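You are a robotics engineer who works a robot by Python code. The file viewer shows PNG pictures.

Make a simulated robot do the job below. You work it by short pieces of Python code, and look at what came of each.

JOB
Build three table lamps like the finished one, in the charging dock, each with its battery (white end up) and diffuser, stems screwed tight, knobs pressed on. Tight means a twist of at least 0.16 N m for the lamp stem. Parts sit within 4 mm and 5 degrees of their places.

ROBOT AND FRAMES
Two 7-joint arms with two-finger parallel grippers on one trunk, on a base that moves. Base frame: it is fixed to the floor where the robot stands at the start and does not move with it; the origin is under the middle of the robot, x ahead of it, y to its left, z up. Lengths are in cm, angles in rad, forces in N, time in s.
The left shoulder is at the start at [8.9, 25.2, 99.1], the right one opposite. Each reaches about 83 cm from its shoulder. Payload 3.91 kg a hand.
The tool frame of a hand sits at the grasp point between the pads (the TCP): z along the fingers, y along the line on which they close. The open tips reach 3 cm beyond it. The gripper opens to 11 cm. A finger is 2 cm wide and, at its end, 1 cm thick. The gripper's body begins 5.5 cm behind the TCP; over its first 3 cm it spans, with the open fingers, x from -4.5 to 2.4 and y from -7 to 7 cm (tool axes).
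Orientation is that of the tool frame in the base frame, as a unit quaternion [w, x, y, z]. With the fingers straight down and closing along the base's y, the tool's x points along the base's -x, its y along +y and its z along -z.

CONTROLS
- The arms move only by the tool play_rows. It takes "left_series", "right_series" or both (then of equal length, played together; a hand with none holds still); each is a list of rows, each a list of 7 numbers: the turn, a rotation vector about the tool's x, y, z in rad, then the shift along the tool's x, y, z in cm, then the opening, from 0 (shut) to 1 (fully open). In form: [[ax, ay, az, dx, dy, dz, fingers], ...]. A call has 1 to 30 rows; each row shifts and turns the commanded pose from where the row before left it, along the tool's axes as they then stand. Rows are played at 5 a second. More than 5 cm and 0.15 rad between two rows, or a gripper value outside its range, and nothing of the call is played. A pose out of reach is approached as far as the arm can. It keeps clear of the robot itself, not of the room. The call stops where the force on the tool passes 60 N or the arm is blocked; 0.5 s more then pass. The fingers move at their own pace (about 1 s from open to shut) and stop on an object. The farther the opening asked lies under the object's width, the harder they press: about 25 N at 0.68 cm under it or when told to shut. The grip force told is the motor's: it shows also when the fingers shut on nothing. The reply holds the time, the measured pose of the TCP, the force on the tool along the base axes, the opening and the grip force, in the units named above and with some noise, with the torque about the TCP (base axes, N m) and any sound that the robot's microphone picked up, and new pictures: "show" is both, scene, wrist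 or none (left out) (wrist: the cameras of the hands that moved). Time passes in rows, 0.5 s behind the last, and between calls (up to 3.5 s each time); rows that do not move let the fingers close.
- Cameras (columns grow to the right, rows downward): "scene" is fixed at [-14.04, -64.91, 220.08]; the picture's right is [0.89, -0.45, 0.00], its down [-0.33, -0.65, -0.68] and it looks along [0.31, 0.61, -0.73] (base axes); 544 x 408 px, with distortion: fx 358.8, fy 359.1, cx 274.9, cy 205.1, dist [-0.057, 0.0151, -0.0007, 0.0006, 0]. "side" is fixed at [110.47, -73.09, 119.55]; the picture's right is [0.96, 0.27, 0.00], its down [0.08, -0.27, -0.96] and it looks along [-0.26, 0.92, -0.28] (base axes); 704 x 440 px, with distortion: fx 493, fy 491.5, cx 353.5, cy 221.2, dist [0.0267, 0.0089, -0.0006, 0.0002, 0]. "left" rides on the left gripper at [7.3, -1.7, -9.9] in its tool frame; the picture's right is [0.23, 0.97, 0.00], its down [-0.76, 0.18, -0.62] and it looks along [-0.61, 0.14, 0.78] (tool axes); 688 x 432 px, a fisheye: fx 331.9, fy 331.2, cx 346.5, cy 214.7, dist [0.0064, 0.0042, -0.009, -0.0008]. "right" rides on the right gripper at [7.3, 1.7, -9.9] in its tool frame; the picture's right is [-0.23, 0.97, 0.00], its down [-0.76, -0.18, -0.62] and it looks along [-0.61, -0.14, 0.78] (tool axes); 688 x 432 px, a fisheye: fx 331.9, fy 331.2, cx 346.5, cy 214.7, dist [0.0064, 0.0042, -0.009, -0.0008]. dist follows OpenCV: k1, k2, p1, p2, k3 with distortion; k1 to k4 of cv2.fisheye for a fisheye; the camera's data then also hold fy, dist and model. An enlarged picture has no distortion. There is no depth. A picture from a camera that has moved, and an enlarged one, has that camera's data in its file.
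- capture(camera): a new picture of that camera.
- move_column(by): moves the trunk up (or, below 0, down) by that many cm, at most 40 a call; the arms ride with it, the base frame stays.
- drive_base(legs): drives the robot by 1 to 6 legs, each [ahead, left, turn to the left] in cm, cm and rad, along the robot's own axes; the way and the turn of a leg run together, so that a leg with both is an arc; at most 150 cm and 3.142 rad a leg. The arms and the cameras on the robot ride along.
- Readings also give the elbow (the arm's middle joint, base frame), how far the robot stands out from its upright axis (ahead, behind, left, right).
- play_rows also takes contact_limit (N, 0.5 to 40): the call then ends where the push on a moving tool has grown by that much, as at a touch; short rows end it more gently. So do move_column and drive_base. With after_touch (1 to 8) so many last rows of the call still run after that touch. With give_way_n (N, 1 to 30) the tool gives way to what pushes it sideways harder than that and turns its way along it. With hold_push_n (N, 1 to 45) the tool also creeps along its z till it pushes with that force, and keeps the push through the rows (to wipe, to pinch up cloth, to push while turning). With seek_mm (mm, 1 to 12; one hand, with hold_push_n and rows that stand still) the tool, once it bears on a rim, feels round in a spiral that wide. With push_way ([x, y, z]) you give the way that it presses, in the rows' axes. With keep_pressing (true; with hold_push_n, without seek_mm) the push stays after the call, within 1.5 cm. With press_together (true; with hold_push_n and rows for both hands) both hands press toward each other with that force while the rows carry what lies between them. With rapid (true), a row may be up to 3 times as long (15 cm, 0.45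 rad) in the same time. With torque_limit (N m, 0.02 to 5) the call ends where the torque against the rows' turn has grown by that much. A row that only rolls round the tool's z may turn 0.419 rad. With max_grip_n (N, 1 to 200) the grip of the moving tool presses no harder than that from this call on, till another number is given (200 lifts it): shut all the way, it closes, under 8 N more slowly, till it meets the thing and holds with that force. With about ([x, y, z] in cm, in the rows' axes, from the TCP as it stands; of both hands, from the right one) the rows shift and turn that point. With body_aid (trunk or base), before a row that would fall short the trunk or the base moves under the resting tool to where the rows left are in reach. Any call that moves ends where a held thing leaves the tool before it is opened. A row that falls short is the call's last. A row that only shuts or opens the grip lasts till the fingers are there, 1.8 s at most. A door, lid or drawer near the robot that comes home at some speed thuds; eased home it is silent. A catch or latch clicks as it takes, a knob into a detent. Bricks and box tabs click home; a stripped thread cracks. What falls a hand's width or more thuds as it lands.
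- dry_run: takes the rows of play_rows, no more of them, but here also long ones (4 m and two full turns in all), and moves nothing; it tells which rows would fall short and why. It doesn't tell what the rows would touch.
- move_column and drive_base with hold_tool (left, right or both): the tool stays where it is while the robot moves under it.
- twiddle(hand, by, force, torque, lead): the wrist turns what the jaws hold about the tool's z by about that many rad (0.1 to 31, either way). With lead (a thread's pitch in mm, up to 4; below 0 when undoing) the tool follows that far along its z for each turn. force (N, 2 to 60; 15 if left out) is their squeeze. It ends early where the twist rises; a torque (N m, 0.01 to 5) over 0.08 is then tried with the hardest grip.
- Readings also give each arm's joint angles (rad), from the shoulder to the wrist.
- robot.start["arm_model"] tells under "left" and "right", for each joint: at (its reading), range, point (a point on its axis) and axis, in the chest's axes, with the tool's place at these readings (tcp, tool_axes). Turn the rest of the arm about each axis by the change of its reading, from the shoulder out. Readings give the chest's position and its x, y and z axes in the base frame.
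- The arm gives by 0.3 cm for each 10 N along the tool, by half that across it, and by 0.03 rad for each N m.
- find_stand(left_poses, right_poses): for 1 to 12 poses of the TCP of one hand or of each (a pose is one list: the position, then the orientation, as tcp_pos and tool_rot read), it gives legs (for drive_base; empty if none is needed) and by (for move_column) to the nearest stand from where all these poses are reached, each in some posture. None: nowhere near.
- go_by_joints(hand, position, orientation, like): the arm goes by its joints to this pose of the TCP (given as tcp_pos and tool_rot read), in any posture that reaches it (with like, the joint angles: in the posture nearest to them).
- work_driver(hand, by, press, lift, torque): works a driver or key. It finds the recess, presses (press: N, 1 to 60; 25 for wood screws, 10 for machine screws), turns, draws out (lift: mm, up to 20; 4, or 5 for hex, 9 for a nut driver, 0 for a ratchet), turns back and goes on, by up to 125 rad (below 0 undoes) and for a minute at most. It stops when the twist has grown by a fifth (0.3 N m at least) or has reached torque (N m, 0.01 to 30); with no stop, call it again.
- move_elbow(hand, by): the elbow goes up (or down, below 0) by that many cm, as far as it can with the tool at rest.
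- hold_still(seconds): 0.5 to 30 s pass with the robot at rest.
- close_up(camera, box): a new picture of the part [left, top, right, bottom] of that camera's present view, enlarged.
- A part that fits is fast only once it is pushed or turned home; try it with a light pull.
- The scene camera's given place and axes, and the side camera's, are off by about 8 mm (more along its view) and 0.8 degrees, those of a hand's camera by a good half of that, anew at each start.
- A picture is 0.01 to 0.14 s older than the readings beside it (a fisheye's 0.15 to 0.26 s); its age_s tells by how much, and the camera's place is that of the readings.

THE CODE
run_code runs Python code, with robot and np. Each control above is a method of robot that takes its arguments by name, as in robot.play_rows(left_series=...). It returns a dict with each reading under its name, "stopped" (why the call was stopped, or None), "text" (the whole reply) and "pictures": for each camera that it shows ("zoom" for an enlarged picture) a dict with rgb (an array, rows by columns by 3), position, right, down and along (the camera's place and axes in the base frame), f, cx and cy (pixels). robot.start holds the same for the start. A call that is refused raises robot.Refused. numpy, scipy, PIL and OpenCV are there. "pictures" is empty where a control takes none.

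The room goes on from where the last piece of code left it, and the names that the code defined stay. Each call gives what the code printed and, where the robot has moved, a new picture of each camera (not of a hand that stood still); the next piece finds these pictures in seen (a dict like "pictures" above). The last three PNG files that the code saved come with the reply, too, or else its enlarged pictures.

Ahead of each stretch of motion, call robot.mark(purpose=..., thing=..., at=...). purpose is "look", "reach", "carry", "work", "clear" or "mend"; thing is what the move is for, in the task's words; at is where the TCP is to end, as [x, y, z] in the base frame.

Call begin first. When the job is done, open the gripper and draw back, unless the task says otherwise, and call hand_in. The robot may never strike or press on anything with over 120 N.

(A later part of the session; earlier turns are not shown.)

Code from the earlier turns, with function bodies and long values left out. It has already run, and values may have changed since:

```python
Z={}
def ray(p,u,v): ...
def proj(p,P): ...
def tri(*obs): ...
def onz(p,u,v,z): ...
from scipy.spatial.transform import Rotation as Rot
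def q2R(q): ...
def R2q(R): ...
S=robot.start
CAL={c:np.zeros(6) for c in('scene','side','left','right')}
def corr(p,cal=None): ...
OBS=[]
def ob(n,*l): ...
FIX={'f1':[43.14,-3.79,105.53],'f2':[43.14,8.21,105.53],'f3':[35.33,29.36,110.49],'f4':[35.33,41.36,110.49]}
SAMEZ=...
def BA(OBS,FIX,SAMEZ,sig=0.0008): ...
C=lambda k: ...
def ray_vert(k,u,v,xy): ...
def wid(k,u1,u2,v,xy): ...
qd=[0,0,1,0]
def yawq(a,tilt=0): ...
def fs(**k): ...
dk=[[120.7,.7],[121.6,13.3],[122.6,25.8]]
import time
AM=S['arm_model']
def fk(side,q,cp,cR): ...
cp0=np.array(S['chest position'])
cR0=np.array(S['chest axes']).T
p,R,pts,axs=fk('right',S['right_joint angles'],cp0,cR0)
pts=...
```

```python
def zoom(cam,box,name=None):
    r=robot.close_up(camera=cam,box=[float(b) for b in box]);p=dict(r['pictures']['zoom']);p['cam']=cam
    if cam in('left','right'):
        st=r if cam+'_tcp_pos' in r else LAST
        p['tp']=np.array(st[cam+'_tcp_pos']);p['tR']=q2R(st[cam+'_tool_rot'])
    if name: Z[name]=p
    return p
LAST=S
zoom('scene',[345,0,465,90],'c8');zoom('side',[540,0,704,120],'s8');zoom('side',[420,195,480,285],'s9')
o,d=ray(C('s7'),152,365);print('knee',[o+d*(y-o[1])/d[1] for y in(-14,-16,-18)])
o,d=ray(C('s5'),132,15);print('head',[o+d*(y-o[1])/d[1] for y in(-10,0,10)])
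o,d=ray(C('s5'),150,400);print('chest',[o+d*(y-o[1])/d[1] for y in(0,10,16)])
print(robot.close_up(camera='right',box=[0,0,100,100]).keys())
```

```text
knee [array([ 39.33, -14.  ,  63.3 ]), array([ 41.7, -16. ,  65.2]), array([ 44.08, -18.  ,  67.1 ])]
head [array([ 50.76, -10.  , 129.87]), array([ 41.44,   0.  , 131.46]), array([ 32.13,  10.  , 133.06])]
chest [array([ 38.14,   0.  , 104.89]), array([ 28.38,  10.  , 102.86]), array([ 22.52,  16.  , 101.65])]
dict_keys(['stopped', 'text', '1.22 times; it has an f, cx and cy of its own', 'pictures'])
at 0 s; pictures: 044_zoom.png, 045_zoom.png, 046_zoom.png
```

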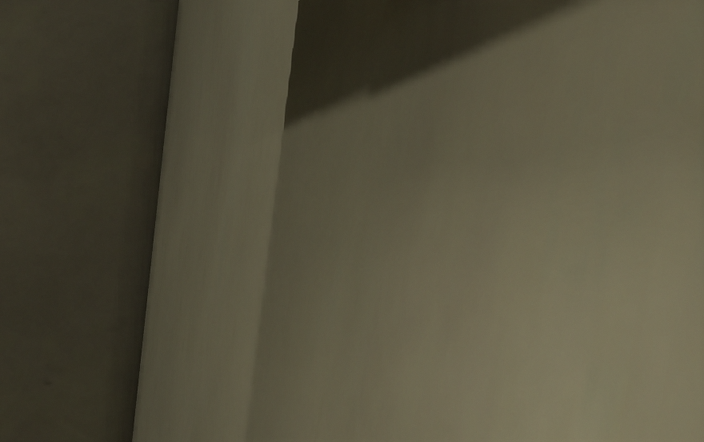

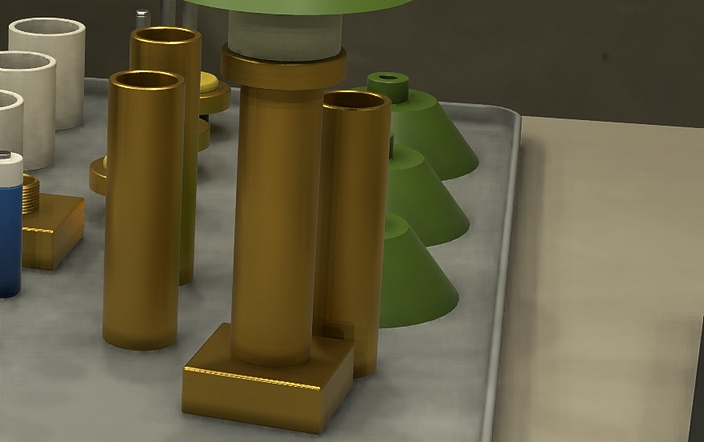

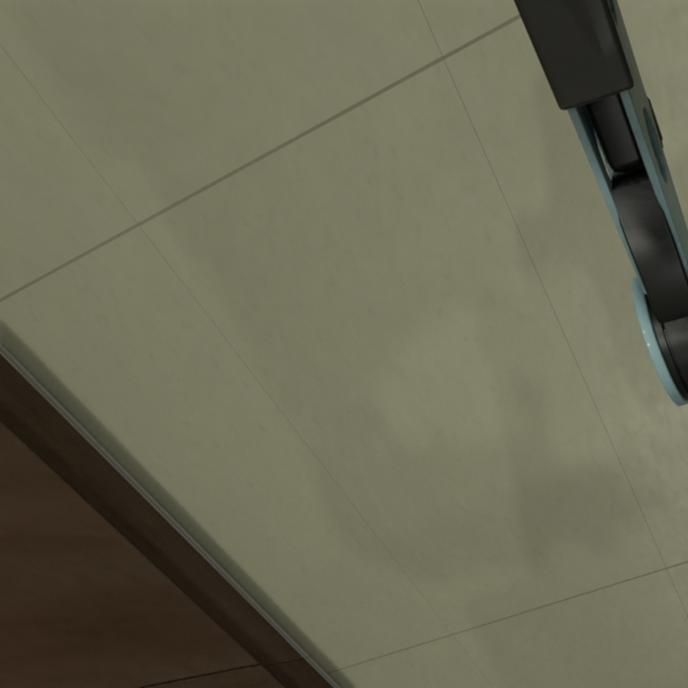

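View /workdir/runs/start0

```text
25M	/workdir/runs/start0
4.0K	/workdir/runs/start0/now.json
15M	/workdir/runs/start0/pics
4.0K	/workdir/runs/start0/pics/000_left.json
336K	/workdir/runs/start0/pics/000_left.png
4.0K	/workdir/runs/start0/pics/000_right.json
332K	/workdir/runs/start0/pics/000_right.png
4.0K	/workdir/runs/start0/pics/000_scene.json
324K	/workdir/runs/start0/pics/000_scene.png
4.0K	/workdir/runs/start0/pics/000_side.json
380K	/workdir/runs/start0/pics/000_side.png
4.0K	/workdir/runs/start0/pics/001_left.json
328K	/workdir/runs/start0/pics/001_left.png
4.0K	/workdir/runs/start0/pics/001_right.json
328K	/workdir/runs/start0/pics/001_right.png
4.0K	/workdir/runs/start0/pics/001_scene.json
324K	/workdir/runs/start0/pics/001_scene.png
4.0K	/workdir/runs/start0/pics/001_side.json
380K	/workdir/runs/start0/pics/001_side.png
4.0K	/workdir/runs/start0/pics/002_zoom.json
360K	/workdir/runs/start0/pics/002_zoom.png
4.0K	/workdir/runs/start0/pics/003_zoom.json
312K	/workdir/runs/start0/pics/003_zoom.png
4.0K	/workdir/runs/start0/pics/004_zoom.json
348K	/workdir/runs/start0/pics/004_zoom.png
4.0K	/workdir/runs/start0/pics/005_zoom.json
320K	/workdir/runs/start0/pics/005_zoom.png
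4.0K	/workdir/runs/start0/pics/006_zoom.json
336K	/workdir/runs/start0/pics/006_zoom.png
4.0K	/workdir/runs/start0/pics/007_zoom.json
372K	/workdir/runs/start0/pics/007_zoom.png
4.0K	/workdir/runs/start0/pics/008_zoom.json
312K	/workdir/runs/start0/pics/008_zoom.png
4.0K	/workdir/runs/start0/pics/009_zoom.json
312K	/workdir/runs/start0/pics/009_zoom.png
4.0K	/workdir/runs/start0/pics/010_zoom.json
276K	/workdir/runs/start0/pics/010_zoom.png
4.0K	/workdir/runs/start0/pics/011_zoom.json
348K	/workdir/runs/start0/pics/011_zoom.png
4.0K	/workdir/runs/start0/pics/012_zoom.json
364K	/workdir/runs/start0/pics/012_zoom.png
4.0K	/workdir/runs/start0/pics/013_zoom.json
300K	/workdir/runs/start0/pics/013_zoom.png
4.0K	/workdir/runs/start0/pics/014_zoom.json
336K	/workdir/runs/start0/pics/014_zoom.png
4.0K	/workdir/runs/start0/pics/015_zoom.json
500K	/workdir/runs/start0/pics/015_zoom.png
4.0K	/workdir/runs/start0/pics/016_zoom.json
488K	/workdir/runs/start0/pics/016_zoom.png
4.0K	/workdir/runs/start0/pics/017_zoom.json
364K	/workdir/runs/start0/pics/017_zoom.png
4.0K	/workdir/runs/start0/pics/024_left.json
328K	/workdir/runs/start0/pics/024_left.png
4.0K	/workdir/runs/start0/pics/024_right.json
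328K	/workdir/runs/start0/pics/024_right.png
4.0K	/workdir/runs/start0/pics/024_scene.json
324K	/workdir/runs/start0/pics/024_scene.png
4.0K	/workdir/runs/start0/pics/024_side.json
380K	/workdir/runs/start0/pics/024_side.png
4.0K	/workdir/runs/start0/pics/025_zoom.json
296K	/workdir/runs/start0/pics/025_zoom.png
4.0K	/workdir/runs/start0/pics/026_zoom.json
352K	/workdir/runs/start0/pics/026_zoom.png
4.0K	/workdir/runs/start0/pics/027_zoom.json
272K	/workdir/runs/start0/pics/027_zoom.png
4.0K	/workdir/runs/start0/pics/038_left.json
324K	/workdir/runs/start0/pics/038_left.png
4.0K	/workdir/runs/start0/pics/038_right.json
328K	/workdir/runs/start0/pics/038_right.png
4.0K	/workdir/runs/start0/pics/038_scene.json
324K	/workdir/runs/start0/pics/038_scene.png
4.0K	/workdir/runs/start0/pics/038_side.json
380K	/workdir/runs/start0/pics/038_side.png
4.0K	/workdir/runs/start0/pics/042_left.json
328K	/workdir/runs/start0/pics/042_left.png
4.0K	/workdir/runs/start0/pics/042_right.json
332K	/workdir/runs/start0/pics/042_right.png
4.0K	/workdir/runs/start0/pics/042_scene.json
324K	/workdir/runs/start0/pics/042_scene.png
4.0K	/workdir/runs/start0/pics/042_side.json
380K	/workdir/runs/start0/pics/042_side.png
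4.0K	/workdir/runs/start0/pics/043_zoom.json
324K	/workdir/runs/start0/pics/043_zoom.png
4.0K	/workdir/runs/start0/pics/044_zoom.json
288K	/workdir/runs/start0/pics/044_zoom.png
4.0K	/workdir/runs/start0/pics/045_zoom.json
348K	/workdir/runs/start0/pics/045_zoom.png
4.0K	/workdir/runs/start0/pics/046_zoom.json
472K	/workdir/runs/start0/pics/046_zoom.png
0	/workdir/runs/start0/printed.txt
```

View /workdir/runs/start0/pics/043_zoom.png

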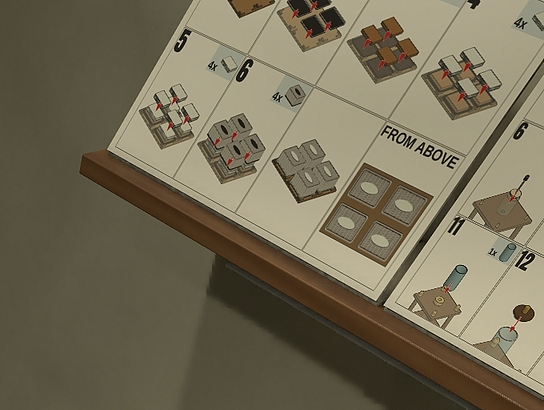

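```python
zoom('scene',[424,0,544,140],'c9')
for u,v in[(80,172),(107,150)]:
    o,d=ray(C('c8'),u,v);print('ledge',[o+d*(x-o[0])/d[0] for x in(112,118,124,132)])
print('stem3',onz(C('s9'),356,99,94.04), 'stem1',onz(C('s9'),147,78,94.04),'stem2',onz(C('s9'),165,35,94.04))
print('shades',[onz(C('c1'),u,v,86.92) for u,v in[(329,64),(401,133),(478,207)]])
print('base3',onz(C('c1'),320,259,85.86))
lo=np.array(AM['right']['range'])[:,0];hi=np.array(AM['right']['range'])[:,1]
def chest(bx,by,th,z,cx,pitch):
    Rz=Rot.from_euler('z',th).as_matrix()
    return np.array([bx,by,0])+Rz@np.array([cx,0,z]),Rz@Rot.from_euler('y',pitch).as_matrix()
def Rtool(yaw=0,tilt=0): return q2R(yawq(yaw,tilt))
def ik(p,R,cp,cR,q0,ez=0.0,side='right',n=60):
    q=np.array(q0,float)
    for it in range(n):
        t,TR,pts,axs=fk(side,q,cp,cR)
        e=np.concatenate([(p-t)/30,Rot.from_matrix(R@TR.T).as_rotvec()])
        J=np.concatenate([np.cross(axs,t-pts).T/30,axs.T])
        Ji=J.T@np.linalg.inv(J@J.T+1e-3*np.eye(6))
        g=-((q-(lo+hi)/2)/((hi-lo)/2))**5*.1
        if ez: g[:3]+=ez*np.cross(axs[:3],pts[3]-pts[:3])[:,2]/30
        dq=Ji@e+((np.eye(7)-np.linalg.pinv(J)@J)@g if it<n-12 else 0)
        q=np.clip(q+dq*min(1,.4/max(1e-9,abs(dq).max())),lo+.01,hi-.01)
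    t,TR,pts,axs=fk(side,q,cp,cR)
    return q,np.linalg.norm(t-p),np.linalg.norm(Rot.from_matrix(R@TR.T).as_rotvec()),pts
T={'base1':[77.2,21.1,86.7],'base2':[77.1,30,86.7],'bat1':[86.7,14,90],'knob3':[75,55.6,86],'shade3':[101.5,53.5,89],'d1':[120.7,.7,87.5],'d2':[121.6,13.3,87.5],'d3':[122.6,25.8,87.5],'d3hi':[122.6,25.8,113]}
for st in[(40,10,1.3,125,2,.1),(40,10,1.3,118,4,.3),(40,5,1.3,118,4,.3)]:
    cp,cR=chest(*st);print(st,fk('right',np.zeros(7),cp,cR)[2][1])
    for k,p in T.items():
        q,e,er,pts=ik(np.array(p),Rtool(),cp,cR,[.8,1.2,-.5,1.4,1,-1,0],ez=.05)
        print(' ',k,q,round(e,1),round(er,2),'elbow',pts[3])
```

```text
ledge [array([112.  ,  83.19, 147.7 ]), array([118.  ,  90.23, 144.23]), array([124.  ,  97.28, 140.76]), array([132.  , 106.67, 136.14])]
ledge [array([112.  ,  79.22, 151.52]), array([118.  ,  86.07, 148.23]), array([124.  ,  92.93, 144.95]), array([132.  , 102.07, 140.57])]
stem3 [102.33  22.09  94.04] stem1 [93.66 23.05 94.04] stem2 [93.12 30.69 94.04]
shades [array([101.45,  53.73,  86.92]), array([101.55,  42.72,  86.92]), array([101.64,  31.68,  86.92])]
base3 [85.89 33.44 85.86]
(40, 10, 1.3, 125, 2, 0.1) [ 65.35   7.1  124.8 ]
  base1 [ 0.13  1.4  -0.84  2.48  0.79 -1.26  2.42] 0.0 0.0 elbow [ 97.21   0.56 117.13]
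  base2 [ 0.54  1.19 -1.03  2.29  0.94 -1.42  2.34] 0.0 0.0 elbow [ 96.23   6.61 112.02]
  bat1 [ 0.23  1.93 -1.15  2.45  0.9  -0.69  2.26] 0.0 0.0 elbow [ 96.34  -1.45 133.92]
  knob3 [ 1.07  0.55 -1.2   1.38  1.07 -1.49  2.05] 0.0 0.0 elbow [ 86.66  27.27 108.79]
  shade3 [ 1.13  0.71 -0.95  0.81  1.11 -1.47  1.3 ] 0.0 0.0 elbow [ 90.82  24.89 112.49]
  d1 [ 0.71  1.71 -1.69  1.03  2.44 -0.81  0.24] 0.0 0.0 elbow [ 97.14  -3.11 126.08]
  d2 [ 0.21  1.54 -0.78  0.97  1.96 -1.01  0.6 ] 0.0 0.0 elbow [ 98.     0.61 121.81]
  d3 [ 0.82  1.15 -0.77  0.6   1.39 -1.32  0.63] 0.0 0.0 elbow [ 97.01  10.61 114.68]
  d3hi [ 1.51  1.37 -1.03  0.86  1.29 -1.83  0.75] 0.0 0.0 elbow [ 98.77   7.55 124.82]
(40, 10, 1.3, 118, 4, 0.3) [ 65.86   8.95 117.41]
  base1 [ 0.2   1.71 -0.61  2.5   0.95 -1.16  2.53] 8.2 0.2 elbow [ 98.59   2.73 120.04]
  base2 [ 0.86  1.3  -0.98  2.48  1.12 -1.51  2.41] 0.0 0.0 elbow [ 98.14   7.63 108.85]
  bat1 [ 0.49  2.24 -1.16  2.5   1.13 -0.56  2.09] 4.7 0.1 elbow [ 91.98  -0.68 135.91]
  knob3 [ 1.49  0.67 -1.38  1.59  1.27 -1.52  2.2 ] 0.0 0.0 elbow [ 90.62  29.09 107.49]
  shade3 [ 1.47  0.89 -1.15  1.09  1.3  -1.55  1.45] 0.0 0.0 elbow [ 94.96  23.37 109.51]
  d1 [ 1.04  1.91 -1.65  1.18  2.26 -0.93  0.32] 0.0 0.0 elbow [ 95.52  -5.25 123.33]
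  d2 [ 0.52  1.77 -1.    1.15  2.14 -1.    0.58] 0.0 0.0 elbow [ 97.95   0.73 121.84]
  d3 [ 0.94  1.37 -0.74  0.91  1.5  -1.4   0.77] 0.0 0.0 elbow [ 98.76   6.95 111.9 ]
  d3hi [ 2.07  1.36 -1.23  0.83  1.22 -1.99  0.71] 0.0 0.0 elbow [ 99.15   9.46 120.35]
(40, 5, 1.3, 118, 4, 0.3) [ 65.86   3.95 117.41]
  base1 [ 0.57  1.42 -0.77  2.5   1.07 -1.44  2.42] 2.7 0.08 elbow [ 98.31  -0.92 111.07]
  base2 [ 1.12  1.19 -1.17  2.34  1.17 -1.53  2.4 ] 0.0 0.0 elbow [ 97.78   7.2  108.05]
  bat1 [ 0.32  2.17 -0.85  2.5   1.25 -0.64  2.16] 2.1 0.04 elbow [ 94.04  -2.16 134.31]
  knob3 [ 1.47  0.53 -1.3   1.34  1.23 -1.55  2.07] 0.0 0.0 elbow [ 87.17  27.27 106.5 ]
  shade3 [ 1.49  0.66 -0.96  0.75  1.1  -1.59  1.3 ] 0.0 0.0 elbow [ 90.62  24.62 108.65]
  d1 [ 0.85  1.87 -1.44  1.21  2.23 -0.92  0.44] 0.0 0.0 elbow [ 96.47  -7.98 123.54]
  d2 [ 0.26  1.69 -0.59  1.11  2.   -1.08  0.7 ] 0.0 0.0 elbow [ 98.58  -2.43 119.75]
  d3 [ 1.18  1.22 -0.84  0.75  1.37 -1.46  0.76] 0.0 0.0 elbow [ 98.39   7.05 110.41]
  d3hi [ 2.08  1.2  -1.22  0.66  1.16 -1.96  0.69] 0.0 0.0 elbow [ 98.56   9.54 121.49]
at 0 s; pictures: 047_zoom.png
```

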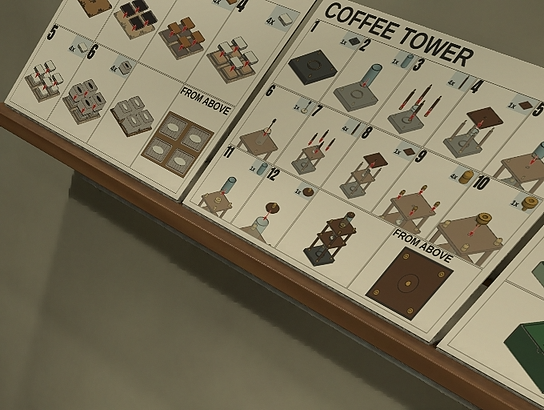

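```python
o,d=ray(C('c8'),215,258);print('batten',o+d*(132-o[0])/d[0])
robot.mark(purpose='reach',thing='lamp base',at=[43.1,2.2,133.5])
r=robot.move_column(by=25);LAST=r;print(r['text'])
```

```text
batten [132.    78.28 135.51]
t: 3.6
left_tcp_pos: [35.41, 35.43, 138.45]
left_tool_rot: [-0.003, -0.001, 1.0, -0.002]
left_wrist_force: [-0.4, -0.3, 0.8]
left_ft_torque: [-0.02, -0.01, 0.02]
left_gripper_width: 10.98
left_finger_force: 0.1
left_joint angles: [0.056, 2.4, 0.541, 1.637, 2.433, -1.756, 0.449]
left_elbow: [7.6, 46.34, 149.56]
right_tcp_pos: [43.28, 2.41, 133.27]
right_tool_rot: [-0.002, -0.002, 1.0, -0.002]
right_wrist_force: [-0.6, 0.2, 0.2]
right_ft_torque: [-0.02, 0.02, -0.03]
right_gripper_width: 10.98
right_finger_force: 0.2
right_joint angles: [2.162, 0.016, -1.258, 1.145, 1.838, -2.014, 1.253]
right_elbow: [32.22, -22.64, 138.35]
trunk travel left (down, up): [-50.0, 1.4]
robot x, y, heading: [0.22, -0.3, 0.001]
stands out: [48.1, 28.0, 54.6, 31.4]
chest position: [-0.24, 0.03, 125.06]
chest axes: [[0.9818, -0.0001, -0.1902], [0.0001, 1.0, -0.0003], [0.1902, 0.0003, 0.9818]]
at 4 s; pictures: scene, right, left, side
```

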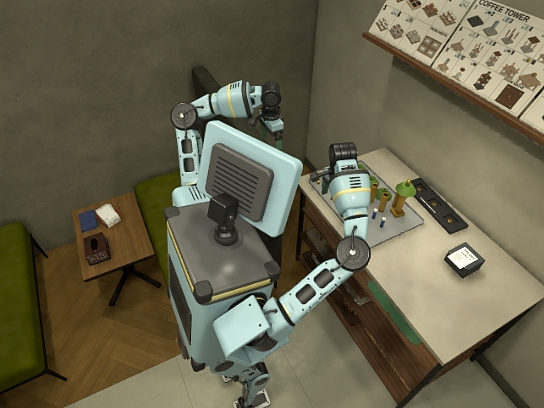

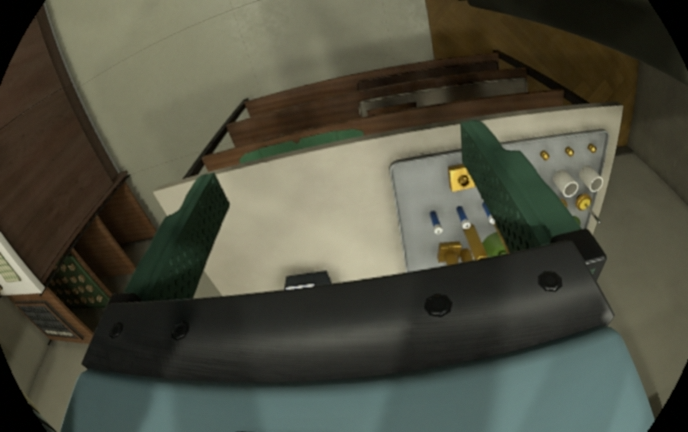

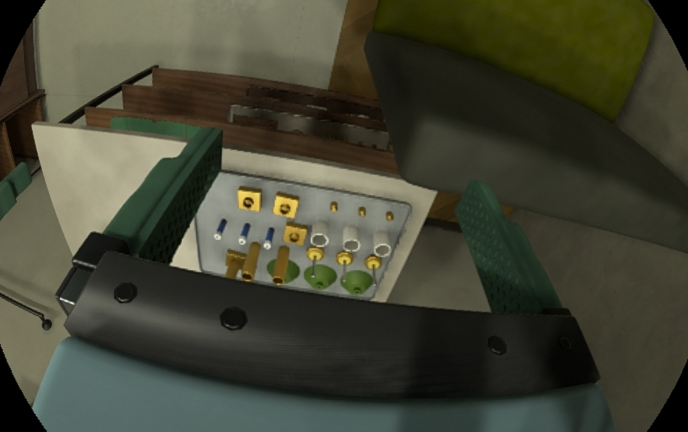

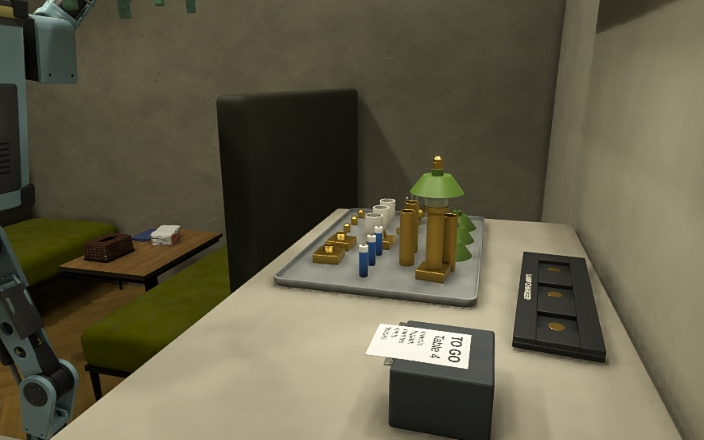

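```python
zoom('left',[205,180,315,290],'l2');zoom('left',[300,190,410,300],'l3');zoom('right',[410,160,520,270],'r2')
```

```text
at 4 s; pictures: 050_zoom.png, 051_zoom.png, 052_zoom.png
```

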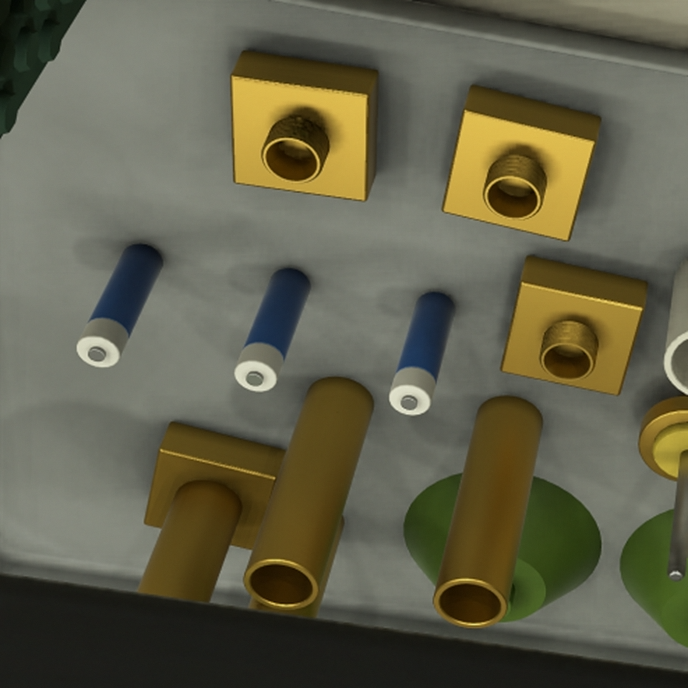

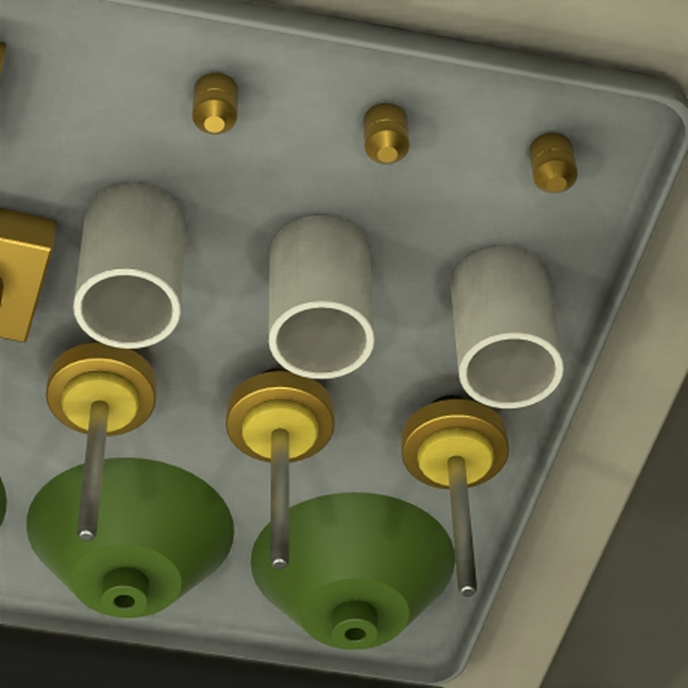

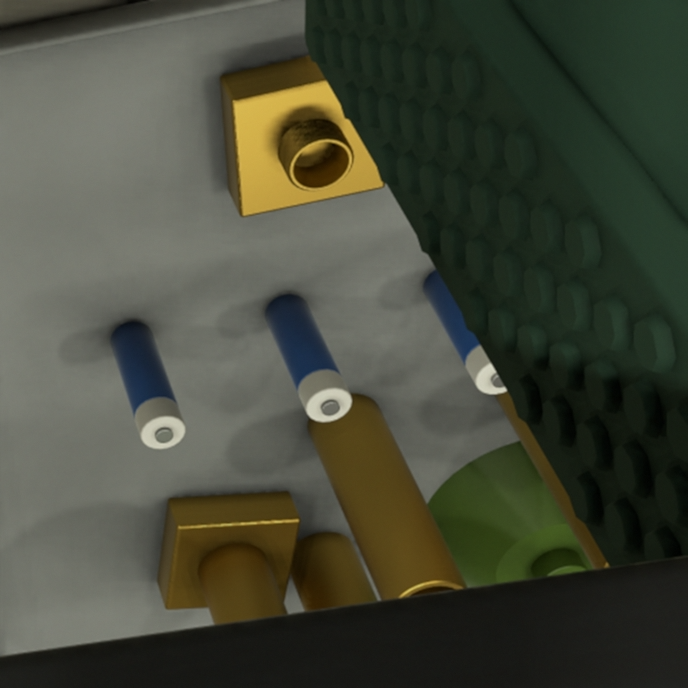

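```python
zoom('scene',[150,200,400,408],'c10');zoom('side',[0,0,300,440],'s10');zoom('left',[340,0,688,260],'l4')
```

```text
at 4 s; pictures: 053_zoom.png, 054_zoom.png, 055_zoom.png
```

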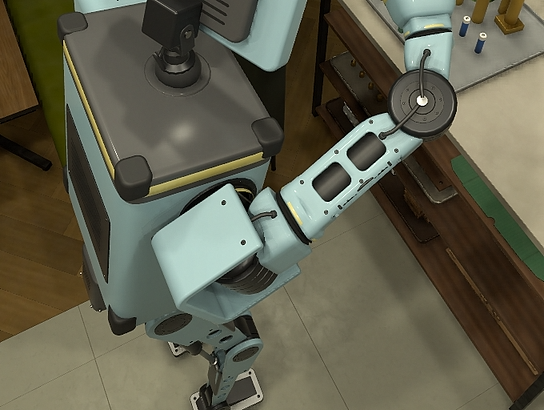

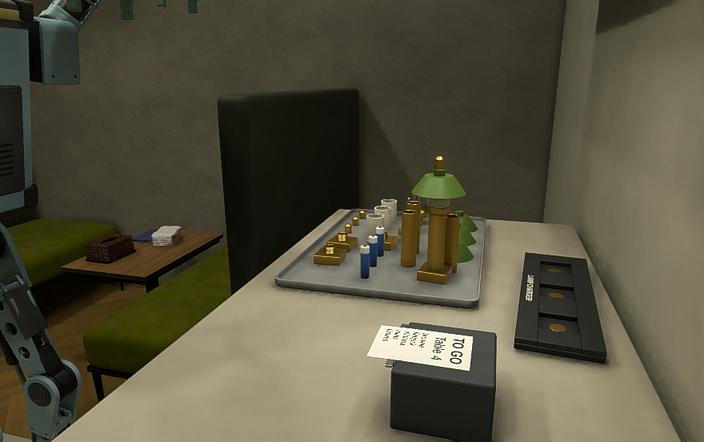

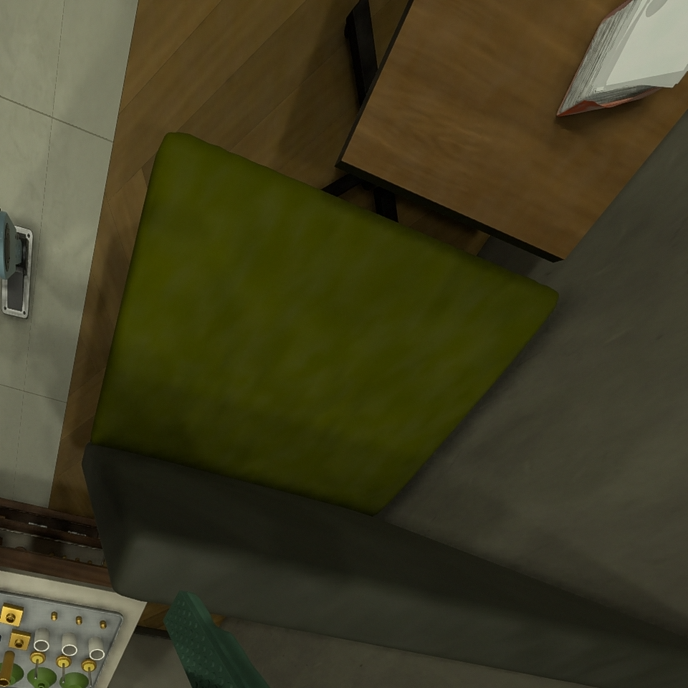

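```python
ob('bat1',('l2',97,354),('r2',163,436));ob('bat2',('l2',255,379),('r2',330,408));ob('bat3',('l2',409,403))
ob('base1',('l2',292,160),('r2',321,165));ob('base2',('l2',513,196));ob('base3',('l2',567,360),('c1',320,259),('c2',107,156))
ob('stem1',('l2',281,584));ob('stem2',('l2',470,602))
ob('knob1',('l3',214,124));ob('knob2',('l3',388,154));ob('knob3',('l3',557,184))
ob('dif1',('l3',127,308));ob('dif2',('l3',321,339));ob('dif3',('l3',511,371))
ob('rod1',('l3',86,535));ob('rod2',('l3',279,563));ob('rod3',('l3',468,591))
ob('shade2',('l3',124,601),('c1',401,133));ob('shade3',('l3',355,634))
SAMEZ[-1].append('base3');SAMEZ.append(['shade2','shade3'])
cal,P,s=BA(OBS,FIX,SAMEZ);print(s.cost);CAL.update(cal)
for c in cal: print(c,cal[c][:3],np.degrees(cal[c][3:]))
for k in P: print(k,P[k])
for i,o in enumerate(OBS):
    if abs(s.fun[2*i:2*i+2]).max()>1.5: print(o,s.fun[2*i:2*i+2])
for z in(130,135,140): print(z,[onz(C('c10'),u,v,z) for u,v in[(280,135),(135,190),(62,20)]])
def ony(k,u,v,y):
    o,d=ray(C(k),u,v);return o+d*(y-o[1])/d[1]
print('knee',ony('c10',243,352,-16),ony('s10',38,393,6),ony('s10',80,385,16))
print('hip',ony('c10',172,325,-17),'torso front',ony('s10',37,195,17),ony('s10',28,50,17))
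print('partition',onz(C('l4'),120,596,115),onz(C('l4'),90,445,44),onz(C('l4'),165,135,45))
for b,pts in {'b1':[(232,75),(378,93),(369,200),(234,183)],'b2':[(467,112),(598,141),(571,240),(443,210)],'b3':[(520,283),(645,306),(620,394),(501,368)]}.items():
    X=np.array([onz(C('l2'),u,v,84.45) for u,v in pts]);d=np.roll(X,-1,0)-X
    print(b,X.mean(0),np.linalg.norm(d,axis=1),(np.degrees(np.arctan2(d[:,1],d[:,0]))+45)%90-45)
```

```text
26.61159451586834
scene [ 0.02 -0.38  1.88] [ 0.21 -0.02 -0.03]
side [ 0.06 -0.87 -0.22] [0.08 0.58 0.23]
left [ 0.14  0.21 -0.08] [-0.21  0.96  0.07]
right [-0.04  0.33  0.17] [-0.41  0.35 -0.75]
base1 [77.13 21.46 85.24]
base2 [76.96 30.54 85.24]
base3 [85.61 33.96 85.24]
bat1 [86.82 14.44 88.36]
bat2 [86.78 21.03 88.36]
bat3 [86.7  27.58 88.36]
dif1 [82.54 40.23 87.26]
dif2 [82.52 48.28 87.26]
dif3 [82.48 56.43 87.26]
dock1 [121.13   1.08  82.26]
dock2 [122.09  13.76  82.26]
dock3 [123.05  26.37  82.26]
knob1 [74.86 42.25 83.99]
knob2 [74.84 49.37 83.98]
knob3 [74.77 56.49 83.99]
lampknob [100.18  18.12 105.62]
rod1 [90.76 40.31 92.15]
rod2 [90.7  48.42 92.15]
rod3 [90.65 56.57 92.14]
shade2 [101.82  43.52  85.97]
shade3 [101.73  54.64  85.97]
stem1 [93.83 23.61 93.29]
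stem2 [93.26 31.69 93.29]
tabFL [64.84 66.34 81.4 ]
f1 [ 43.14  -3.79 105.53]
f2 [ 43.14   8.21 105.53]
f3 [ 35.33  29.36 110.49]
f4 [ 35.33  41.36 110.49]
('knob1', 'l3', 214, 124) [ 1.57 -1.5 ]
130 [array([ 13.84, -12.63, 130.  ]), array([ -9.5 , -11.42, 130.  ]), array([-10.11,  26.78, 130.  ])]
135 [array([ 12.33, -15.49, 135.  ]), array([ -9.74, -14.35, 135.  ]), array([-10.32,  21.78, 135.  ])]
140 [array([ 10.81, -18.36, 140.  ]), array([ -9.99, -17.28, 140.  ]), array([-10.53,  16.77, 140.  ])]
knee [  3.07 -16.    51.17] [ 5.61  6.   45.94] [ 7.87 16.   42.06]
hip [-10.46 -17.    89.68] torso front [ 4.34 17.   93.36] [  9.58  17.   126.31]
partition [ 46.57  46.14 115.  ] [36.46 44.47 44.  ] [-17.19  44.22  45.  ]
b1 [76.53 21.68 84.45] [5.82 5.57 5.61 5.51] [4.31 0.27 3.71 2.4 ]
b2 [76.47 30.65 84.45] [5.45 5.45 5.55 5.3 ] [-2.55 -4.13 -4.14 -5.26]
b3 [84.95 33.98 84.45] [5.56 5.5  5.54 5.2 ] [-0.86 -3.03 -4.02 -2.79]
at 4 s; pictures: none, as the robot has not moved
```

```python
np.set_printoptions(precision=4,suppress=True,linewidth=160)
for k in('l2','l3','l4'): print(k,Z[k]['position'],Z[k]['along'],Z[k]['right'])
for i in range(4):
    r=robot.capture(camera='left');p=r['pictures']['left'];print(p['position'],p['along'],p['right'])
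print(r['text'])
for k in('l1','l2'):
    p=Z[k];print(k,p['tR'].T@(p['position']-p['tp']),p['tR'].T@p['along'],p['tR'].T@p['right'])
for k in('r1','r2'):
    p=Z[k];print(k,p['tR'].T@(p['position']-p['tp']),p['tR'].T@p['along'],p['tR'].T@p['right'])
np.set_printoptions(precision=2,suppress=True,linewidth=160)
```

```text
l2 [ 28.07  33.76 148.31] [ 0.6026  0.1397 -0.7858] [-0.2282  0.9736 -0.0019]
l3 [ 28.07  33.76 148.31] [ 0.6026  0.1397 -0.7858] [-0.2282  0.9736 -0.0019]
l4 [ 28.07  33.76 148.31] [ 0.6026  0.1397 -0.7858] [-0.2282  0.9736 -0.0019]
[ 28.07  33.76 148.31] [ 0.6026  0.1397 -0.7858] [-0.2282  0.9736 -0.0019]
[ 28.07  33.76 148.31] [ 0.6026  0.1397 -0.7858] [-0.2282  0.9736 -0.0019]
[ 28.07  33.76 148.31] [ 0.6026  0.1397 -0.7858] [-0.2282  0.9736 -0.0019]
[ 28.07  33.76 148.31] [ 0.6026  0.1397 -0.7858] [-0.2282  0.9736 -0.0019]
taken
l1 [ 7.57 -1.71 -9.92] [-0.6073  0.1437  0.7813] [ 0.23    0.9732 -0.0003]
l2 [ 7.4024 -1.6946 -9.809 ] [-0.6076  0.1416  0.7816] [ 0.2262  0.9741 -0.0006]
r1 [ 7.35    1.6605 -9.7733] [-0.6073 -0.1407  0.7819] [-0.2289  0.9735 -0.0024]
r2 [ 7.243   1.5796 -9.8274] [-0.6072 -0.1431  0.7817] [-0.2293  0.9733 -0.    ]
at 4 s; pictures: none, as the robot has not moved
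```

```python
np.set_printoptions(precision=4,suppress=True,linewidth=160)
for i in range(4):
    r=robot.hold_still(seconds=0.5);p=robot.capture(camera='left')['pictures']['left']
    print(r['t'],r['left_tcp_pos'],r['left_tool_rot'],r['chest position'],'|',p['position'],p['along'],p['right'])
np.set_printoptions(precision=2,suppress=True,linewidth=160)
LAST=r
```

```text
4.1 [35.38, 35.42, 138.4] [-0.002, -0.001, 1.0, -0.001] [-0.23, 0.1, 125.03] | [ 28.07  33.73 148.39] [ 0.6045  0.14   -0.7842] [-0.2278  0.9737 -0.0018]
4.6 [35.33, 35.42, 138.44] [-0.002, -0.001, 1.0, -0.001] [-0.25, 0.09, 125.03] | [ 27.97  33.75 148.39] [ 0.6052  0.1411 -0.7835] [-0.2294  0.9733 -0.0018]
5.2 [35.23, 35.47, 138.51] [-0.001, -0.001, 1.0, -0.001] [-0.27, 0.09, 125.04] | [ 27.95  33.75 148.42] [ 0.6055  0.1412 -0.7832] [-0.2294  0.9733 -0.0019]
5.7 [35.21, 35.46, 138.52] [-0.001, -0.001, 1.0, -0.001] [-0.27, 0.09, 125.04] | [ 27.93  33.75 148.43] [ 0.6058  0.1412 -0.783 ] [-0.2294  0.9733 -0.0019]
at 6 s; pictures: scene, side
```

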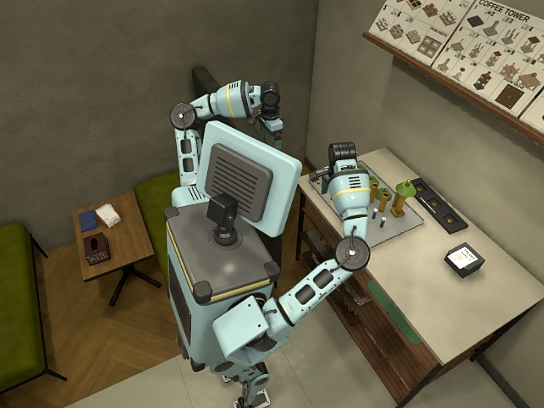

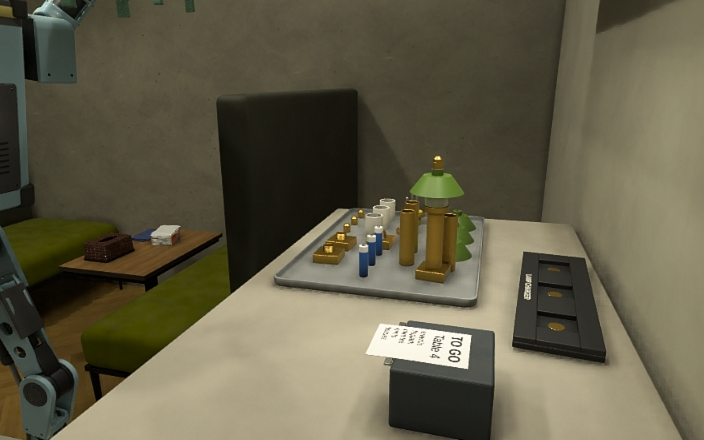

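```python
th=1.25;d=np.array([42.7-0.22,10.3+0.3]);c,s_=np.cos(th/2),np.sin(th/2)
al=(th/2)/s_*np.array([c*d[0]+s_*d[1],-s_*d[0]+c*d[1]]);print(al)
robot.mark(purpose='reach',thing='lamp base',at=[54.2,52.2,133.3])
r=robot.drive_base(legs=[[float(al[0]),float(al[1]),th]]);LAST=r;print(r['text'])
```

```text
[ 43.42 -17.37]
t: 13.6
left_tcp_pos: [21.21, 54.84, 138.55]
left_tool_rot: [0.0, -0.568, 0.823, -0.002]
left_wrist_force: [-0.1, -0.5, 1.1]
left_ft_torque: [-0.02, 0.02, 0.02]
left_gripper_width: 10.98
left_finger_force: 0.1
left_joint angles: [0.059, 2.4, 0.543, 1.637, 2.433, -1.758, 0.449]
left_elbow: [1.2, 32.84, 149.69]
right_tcp_pos: [54.99, 50.44, 133.48]
right_tool_rot: [0.001, -0.568, 0.823, -0.002]
right_wrist_force: [0.4, 0.1, 0.9]
right_ft_torque: [-0.01, -0.03, 0.04]
right_gripper_width: 10.98
right_finger_force: 0.0
right_joint angles: [2.166, 0.016, -1.257, 1.147, 1.838, -2.014, 1.253]
right_elbow: [74.59, 31.04, 138.55]
trunk travel left (down, up): [-49.9, 1.5]
robot x, y, heading: [41.78, 9.6, 1.208]
stands out: [47.8, 28.0, 54.5, 31.5]
chest position: [41.7, 8.93, 124.98]
chest axes: [[0.3483, 0.9181, -0.1892], [-0.935, 0.3547, 0.0], [0.0671, 0.1769, 0.9819]]
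stops so far: 1
stopped in leg 1: the robot was blocked (the scanner: something stands in the base's way); the commanded pose is now the measured one
at 14 s; pictures: scene, right, left, side
```

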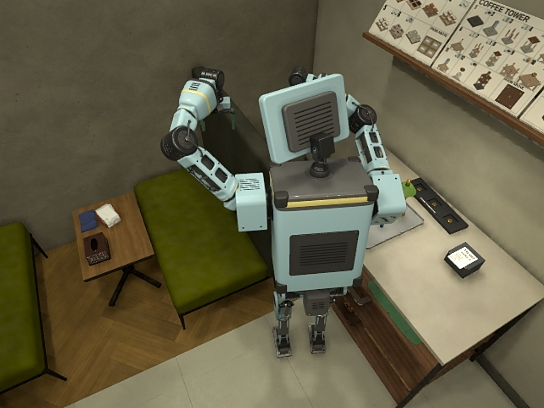

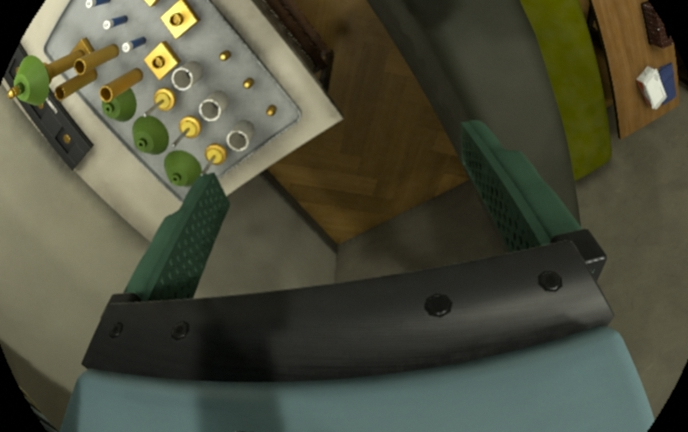

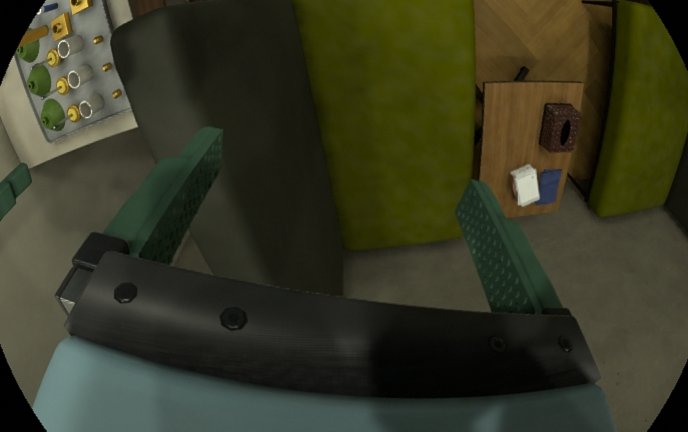

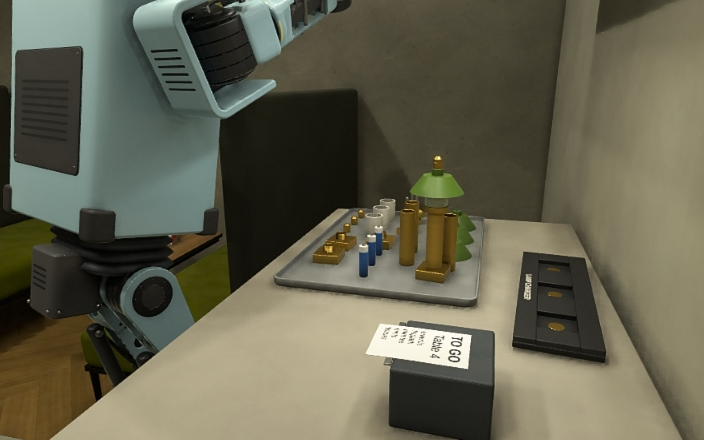

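```python
from scipy.interpolate import CubicSpline, PchipInterpolator
from scipy.spatial.transform import Slerp
r=robot.hold_still(seconds=1.5);LAST=r
# nominal mount of the right camera, to get the tool pose from the (noise-free) camera pose
_al=np.array([-7.3,-1.7,9.9-.25]);
a_=np.array([-0.6073,-0.1425,0.7816]);a_/=np.linalg.norm(a_)
r_=np.array([-1.7,7.3,0.]);r_=np.array([-0.2285,0.9735,0.]);r_-=a_*(a_@r_);r_/=np.linalg.norm(r_);d_=np.cross(a_,r_)
MR=np.stack([r_,d_,a_],1);MP=np.array([7.3,1.7,-9.9])
def toolpose(p):
    Rc=np.stack([p['right'],p['down'],p['along']],1);R=Rot.from_matrix(Rc@MR.T).as_matrix()
    return np.array(p['position'])-R@MP,R
def zoom(cam,box,name=None):
    p=dict(robot.close_up(camera=cam,box=[float(b) for b in box])['pictures']['zoom']);p['cam']=cam
    if cam=='right': p['tp'],p['tR']=toolpose(p)
    if cam=='left': p['tp']=np.array(LAST['left_tcp_pos']);p['tR']=q2R(LAST['left_tool_rot'])
    if name: Z[name]=p
    return p
def cap(cam='right',name=None):
    p=dict(robot.capture(camera=cam)['pictures'][cam]);p['cam']=cam
    if cam=='right': p['tp'],p['tR']=toolpose(p)
    if name: Z[name]=p
    return p
def now():
    p=cap();return p['tp'],p['tR']
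print(now(),LAST['right_tcp_pos'],q2R(LAST['right_tool_rot']))
def torows(p0,R0,poses):
    rows=[];p,R=np.array(p0,float),R0
    for pn,Rn,g in poses:
        rows.append([float(x) for x in list(Rot.from_matrix(R.T@Rn).as_rotvec())+list(R.T@(np.array(pn)-p))+[np.clip(g,0,1)]]);p,R=np.array(pn,float),Rn
    return rows
def dry(poses,start=None):
    p,R=start or now()
    print(robot.dry_run(right_series=torows(p,R,[(a,b,1) for a,b in poses]))['text'])
R0=Rtool()
dry([([78,34,104],R0),([77.1,30.3,86.7],R0)])
dry([([78,34,104],R0),([77.1,24,95],R0),([77.1,21.3,86.7],R0)])
dry([([78,34,104],R0),([110,30,104],R0),([122.8,26,95],R0),([122.8,26,87.5],R0)])
dry([([78,34,104],R0),([101.6,54,98],R0),([101.6,54,89],R0)])
dry([([78,34,104],R0),([110,30,114],R0),([122.8,26,113],R0),([121,1,113],R0),([121,1,87.5],R0)])
zoom('right',[130,20,290,180],'r3');zoom('right',[0,0,160,180],'r4')
```

```text
(array([ 55.  ,  50.49, 133.39]), array([[-0.35, -0.94,  0.  ],
       [-0.94,  0.35, -0.  ],
       [-0.  , -0.  , -1.  ]])) [54.99, 50.44, 133.48] [[-0.35 -0.93  0.  ]
 [-0.93  0.35 -0.  ]
 [ 0.   -0.   -1.  ]]
every row is in reach
every row is in reach
every row is in reach
right hand would fall short: row 3 (row 3: the arm is stretched; short by 3.0 cm and 0.0 rad; the last pose is in reach with the trunk moved by -10.0 cm; with body_aid the robot looks for a place from which the rows are in reach)
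every row is in reach
at 15 s; pictures: scene, side, 083_zoom.png, 084_zoom.png
```

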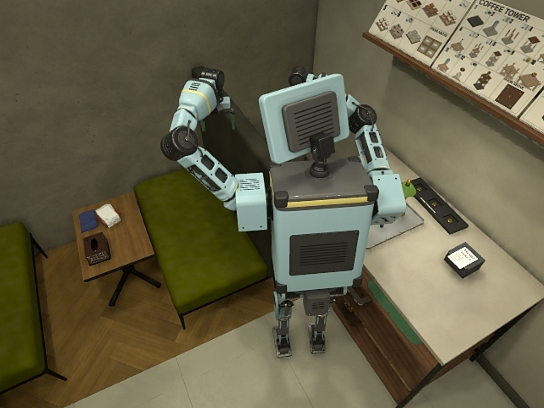

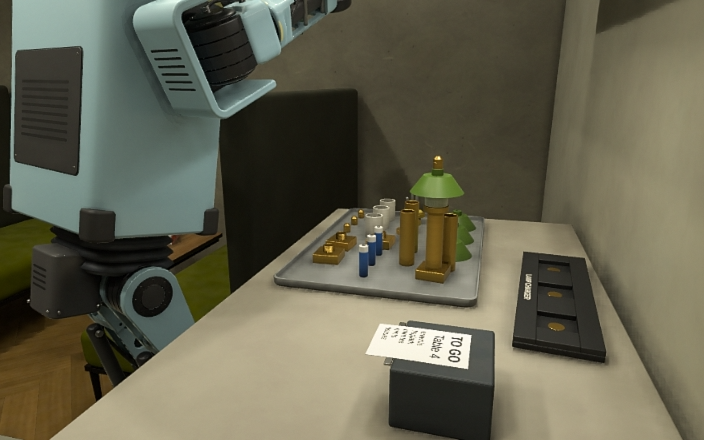

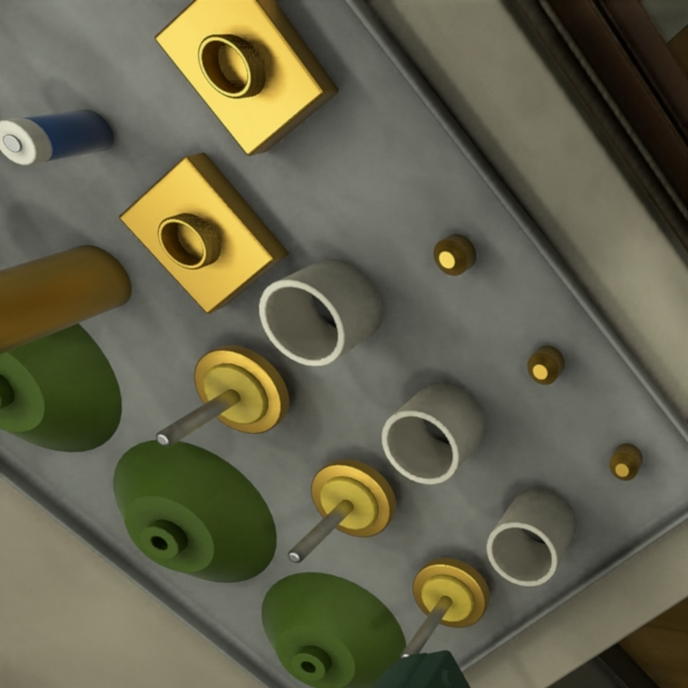

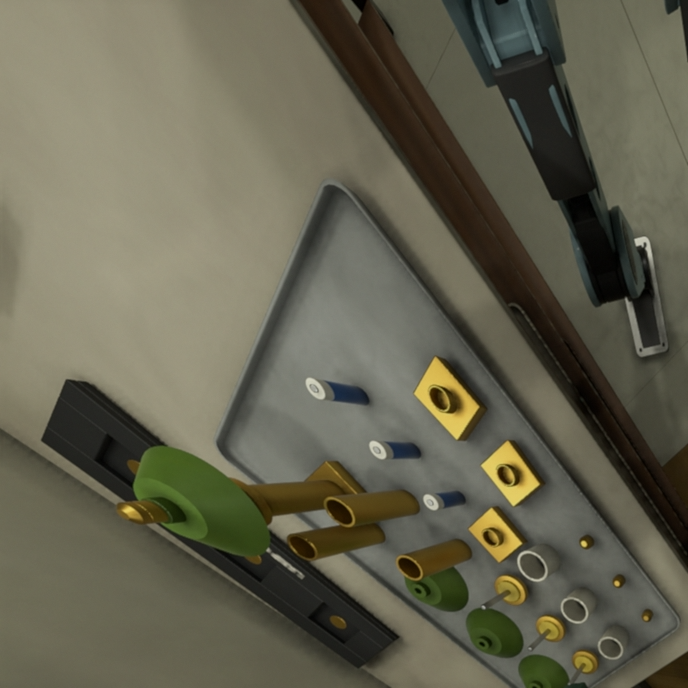

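```python
CMD={'g':1.0}
def plan(p0,R0_,g0,wps,vmax=4.0,acc=1.3,vend=None):
    Ps=[np.array(p0,float)]+[np.array(w[0],float) for w in wps];Rs=[R0_];gs=[g0]
    for w in wps:
        Rs.append(w[1] if len(w)>1 and w[1] is not None else Rs[-1]);gs.append(w[2] if len(w)>2 and w[2] is not None else gs[-1])
    seg=[max(np.linalg.norm(Ps[i+1]-Ps[i]),30*Rot.from_matrix(Rs[i].T@Rs[i+1]).magnitude(),1e-3) for i in range(len(wps))]
    u=np.concatenate([[0],np.cumsum(seg)])
    fp=PchipInterpolator(u,np.array(Ps));fr=Slerp(u,Rot.from_matrix(np.array(Rs)))
    uu=np.linspace(0,u[-1],600);pp=fp(uu);rr=fr(uu)
    ds=np.maximum(np.linalg.norm(np.diff(pp,axis=0),axis=1),(rr[:-1].inv()*rr[1:]).magnitude()*max(vmax,3)/.135)
    s=np.concatenate([[0],np.cumsum(ds+1e-9)]);L=s[-1]
    for n in range(1,200):
        k=np.arange(n);v=np.minimum(np.minimum((k+.7)*acc,(n-1-k+.5)*acc*.8),vmax)
        if v.sum()>=L: break
    sk=np.cumsum(v)*L/v.sum();uk=np.clip(np.interp(sk,s,uu),0,u[-1])
    return [(fp(x),fr(x).as_matrix(),float(np.interp(x,u,gs))) for x in uk]
def brief(r):
    print('t',r['t'],'tcp',r['right_tcp_pos'],'F',r['right_wrist_force'],'T',r['right_ft_torque'],'w',r['right_gripper_width'],'gf',r['right_finger_force'],'elb',r['right_elbow'],'q',r['right_joint angles'],'chest',r['chest position'])
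    known=('t:','left_','right_','trunk','robot x','stands','chest','stops so')
    ex=[l for l in r['text'].split('\n') if not l.startswith(known)]
    if ex: print('   >>',' | '.join(ex))
def play(rows,**k):
    global LAST
    for i in range(0,len(rows),30):
        r=robot.play_rows(right_series=rows[i:i+30],**k);LAST=r;brief(r)
        if r['stopped']: break
    return r
def sync():
    CMD['p'],CMD['R']=now()
def go(wps,vmax=4.0,acc=1.3,tail=0,check=True,**k):
    ps=plan(CMD['p'],CMD['R'],CMD['g'],wps,vmax,acc);ps+=[ps[-1]]*tail
    rows=torows(CMD['p'],CMD['R'],ps)
    if check:
        t=robot.dry_run(right_series=rows[:30])['text']
        if 'every row' not in t: print('DRY',t);raise RuntimeError('not reachable')
    r=play(rows,**k)
    CMD['g']=ps[-1][2]
    if r['stopped']: sync()
    else: CMD['p'],CMD['R']=ps[-1][0],ps[-1][1]
    return r
def settle(t=1.0):
    global LAST
    LAST=robot.hold_still(seconds=t);p,R=now()
    print('at',p,'err',p-CMD['p'],'rot err',np.degrees(Rot.from_matrix(R@CMD['R'].T).as_rotvec()),'F',LAST['right_wrist_force'],'w',LAST['right_gripper_width']);return p,R
sync()
robot.mark(purpose='reach',thing='lamp base',at=[77,30.3,96])
go([([76.5,31,102],Rtool(-.065),.7),([77,30.3,96],)])
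settle()
```

```text
t 18.7 tcp [76.99, 29.99, 96.04] F [-0.2, -0.3, 1.2] T [0.0, -0.03, 0.01] w 7.7 gf 0.0 elb [98.41, 9.77, 124.8] q [1.822, 1.044, -2.004, 2.297, 1.337, -1.271, 2.56] chest [41.69, 8.95, 125.09]
   >> right joints allow a turn about the tool's z of: [0.349, -5.585]
at [76.97 29.95 95.96] err [-0.03 -0.35 -0.04] rot err [ 0.08 -0.12 -0.21] F [0.4, -0.1, 0.1] w 7.7
at 20 s; pictures: scene, right, side
```

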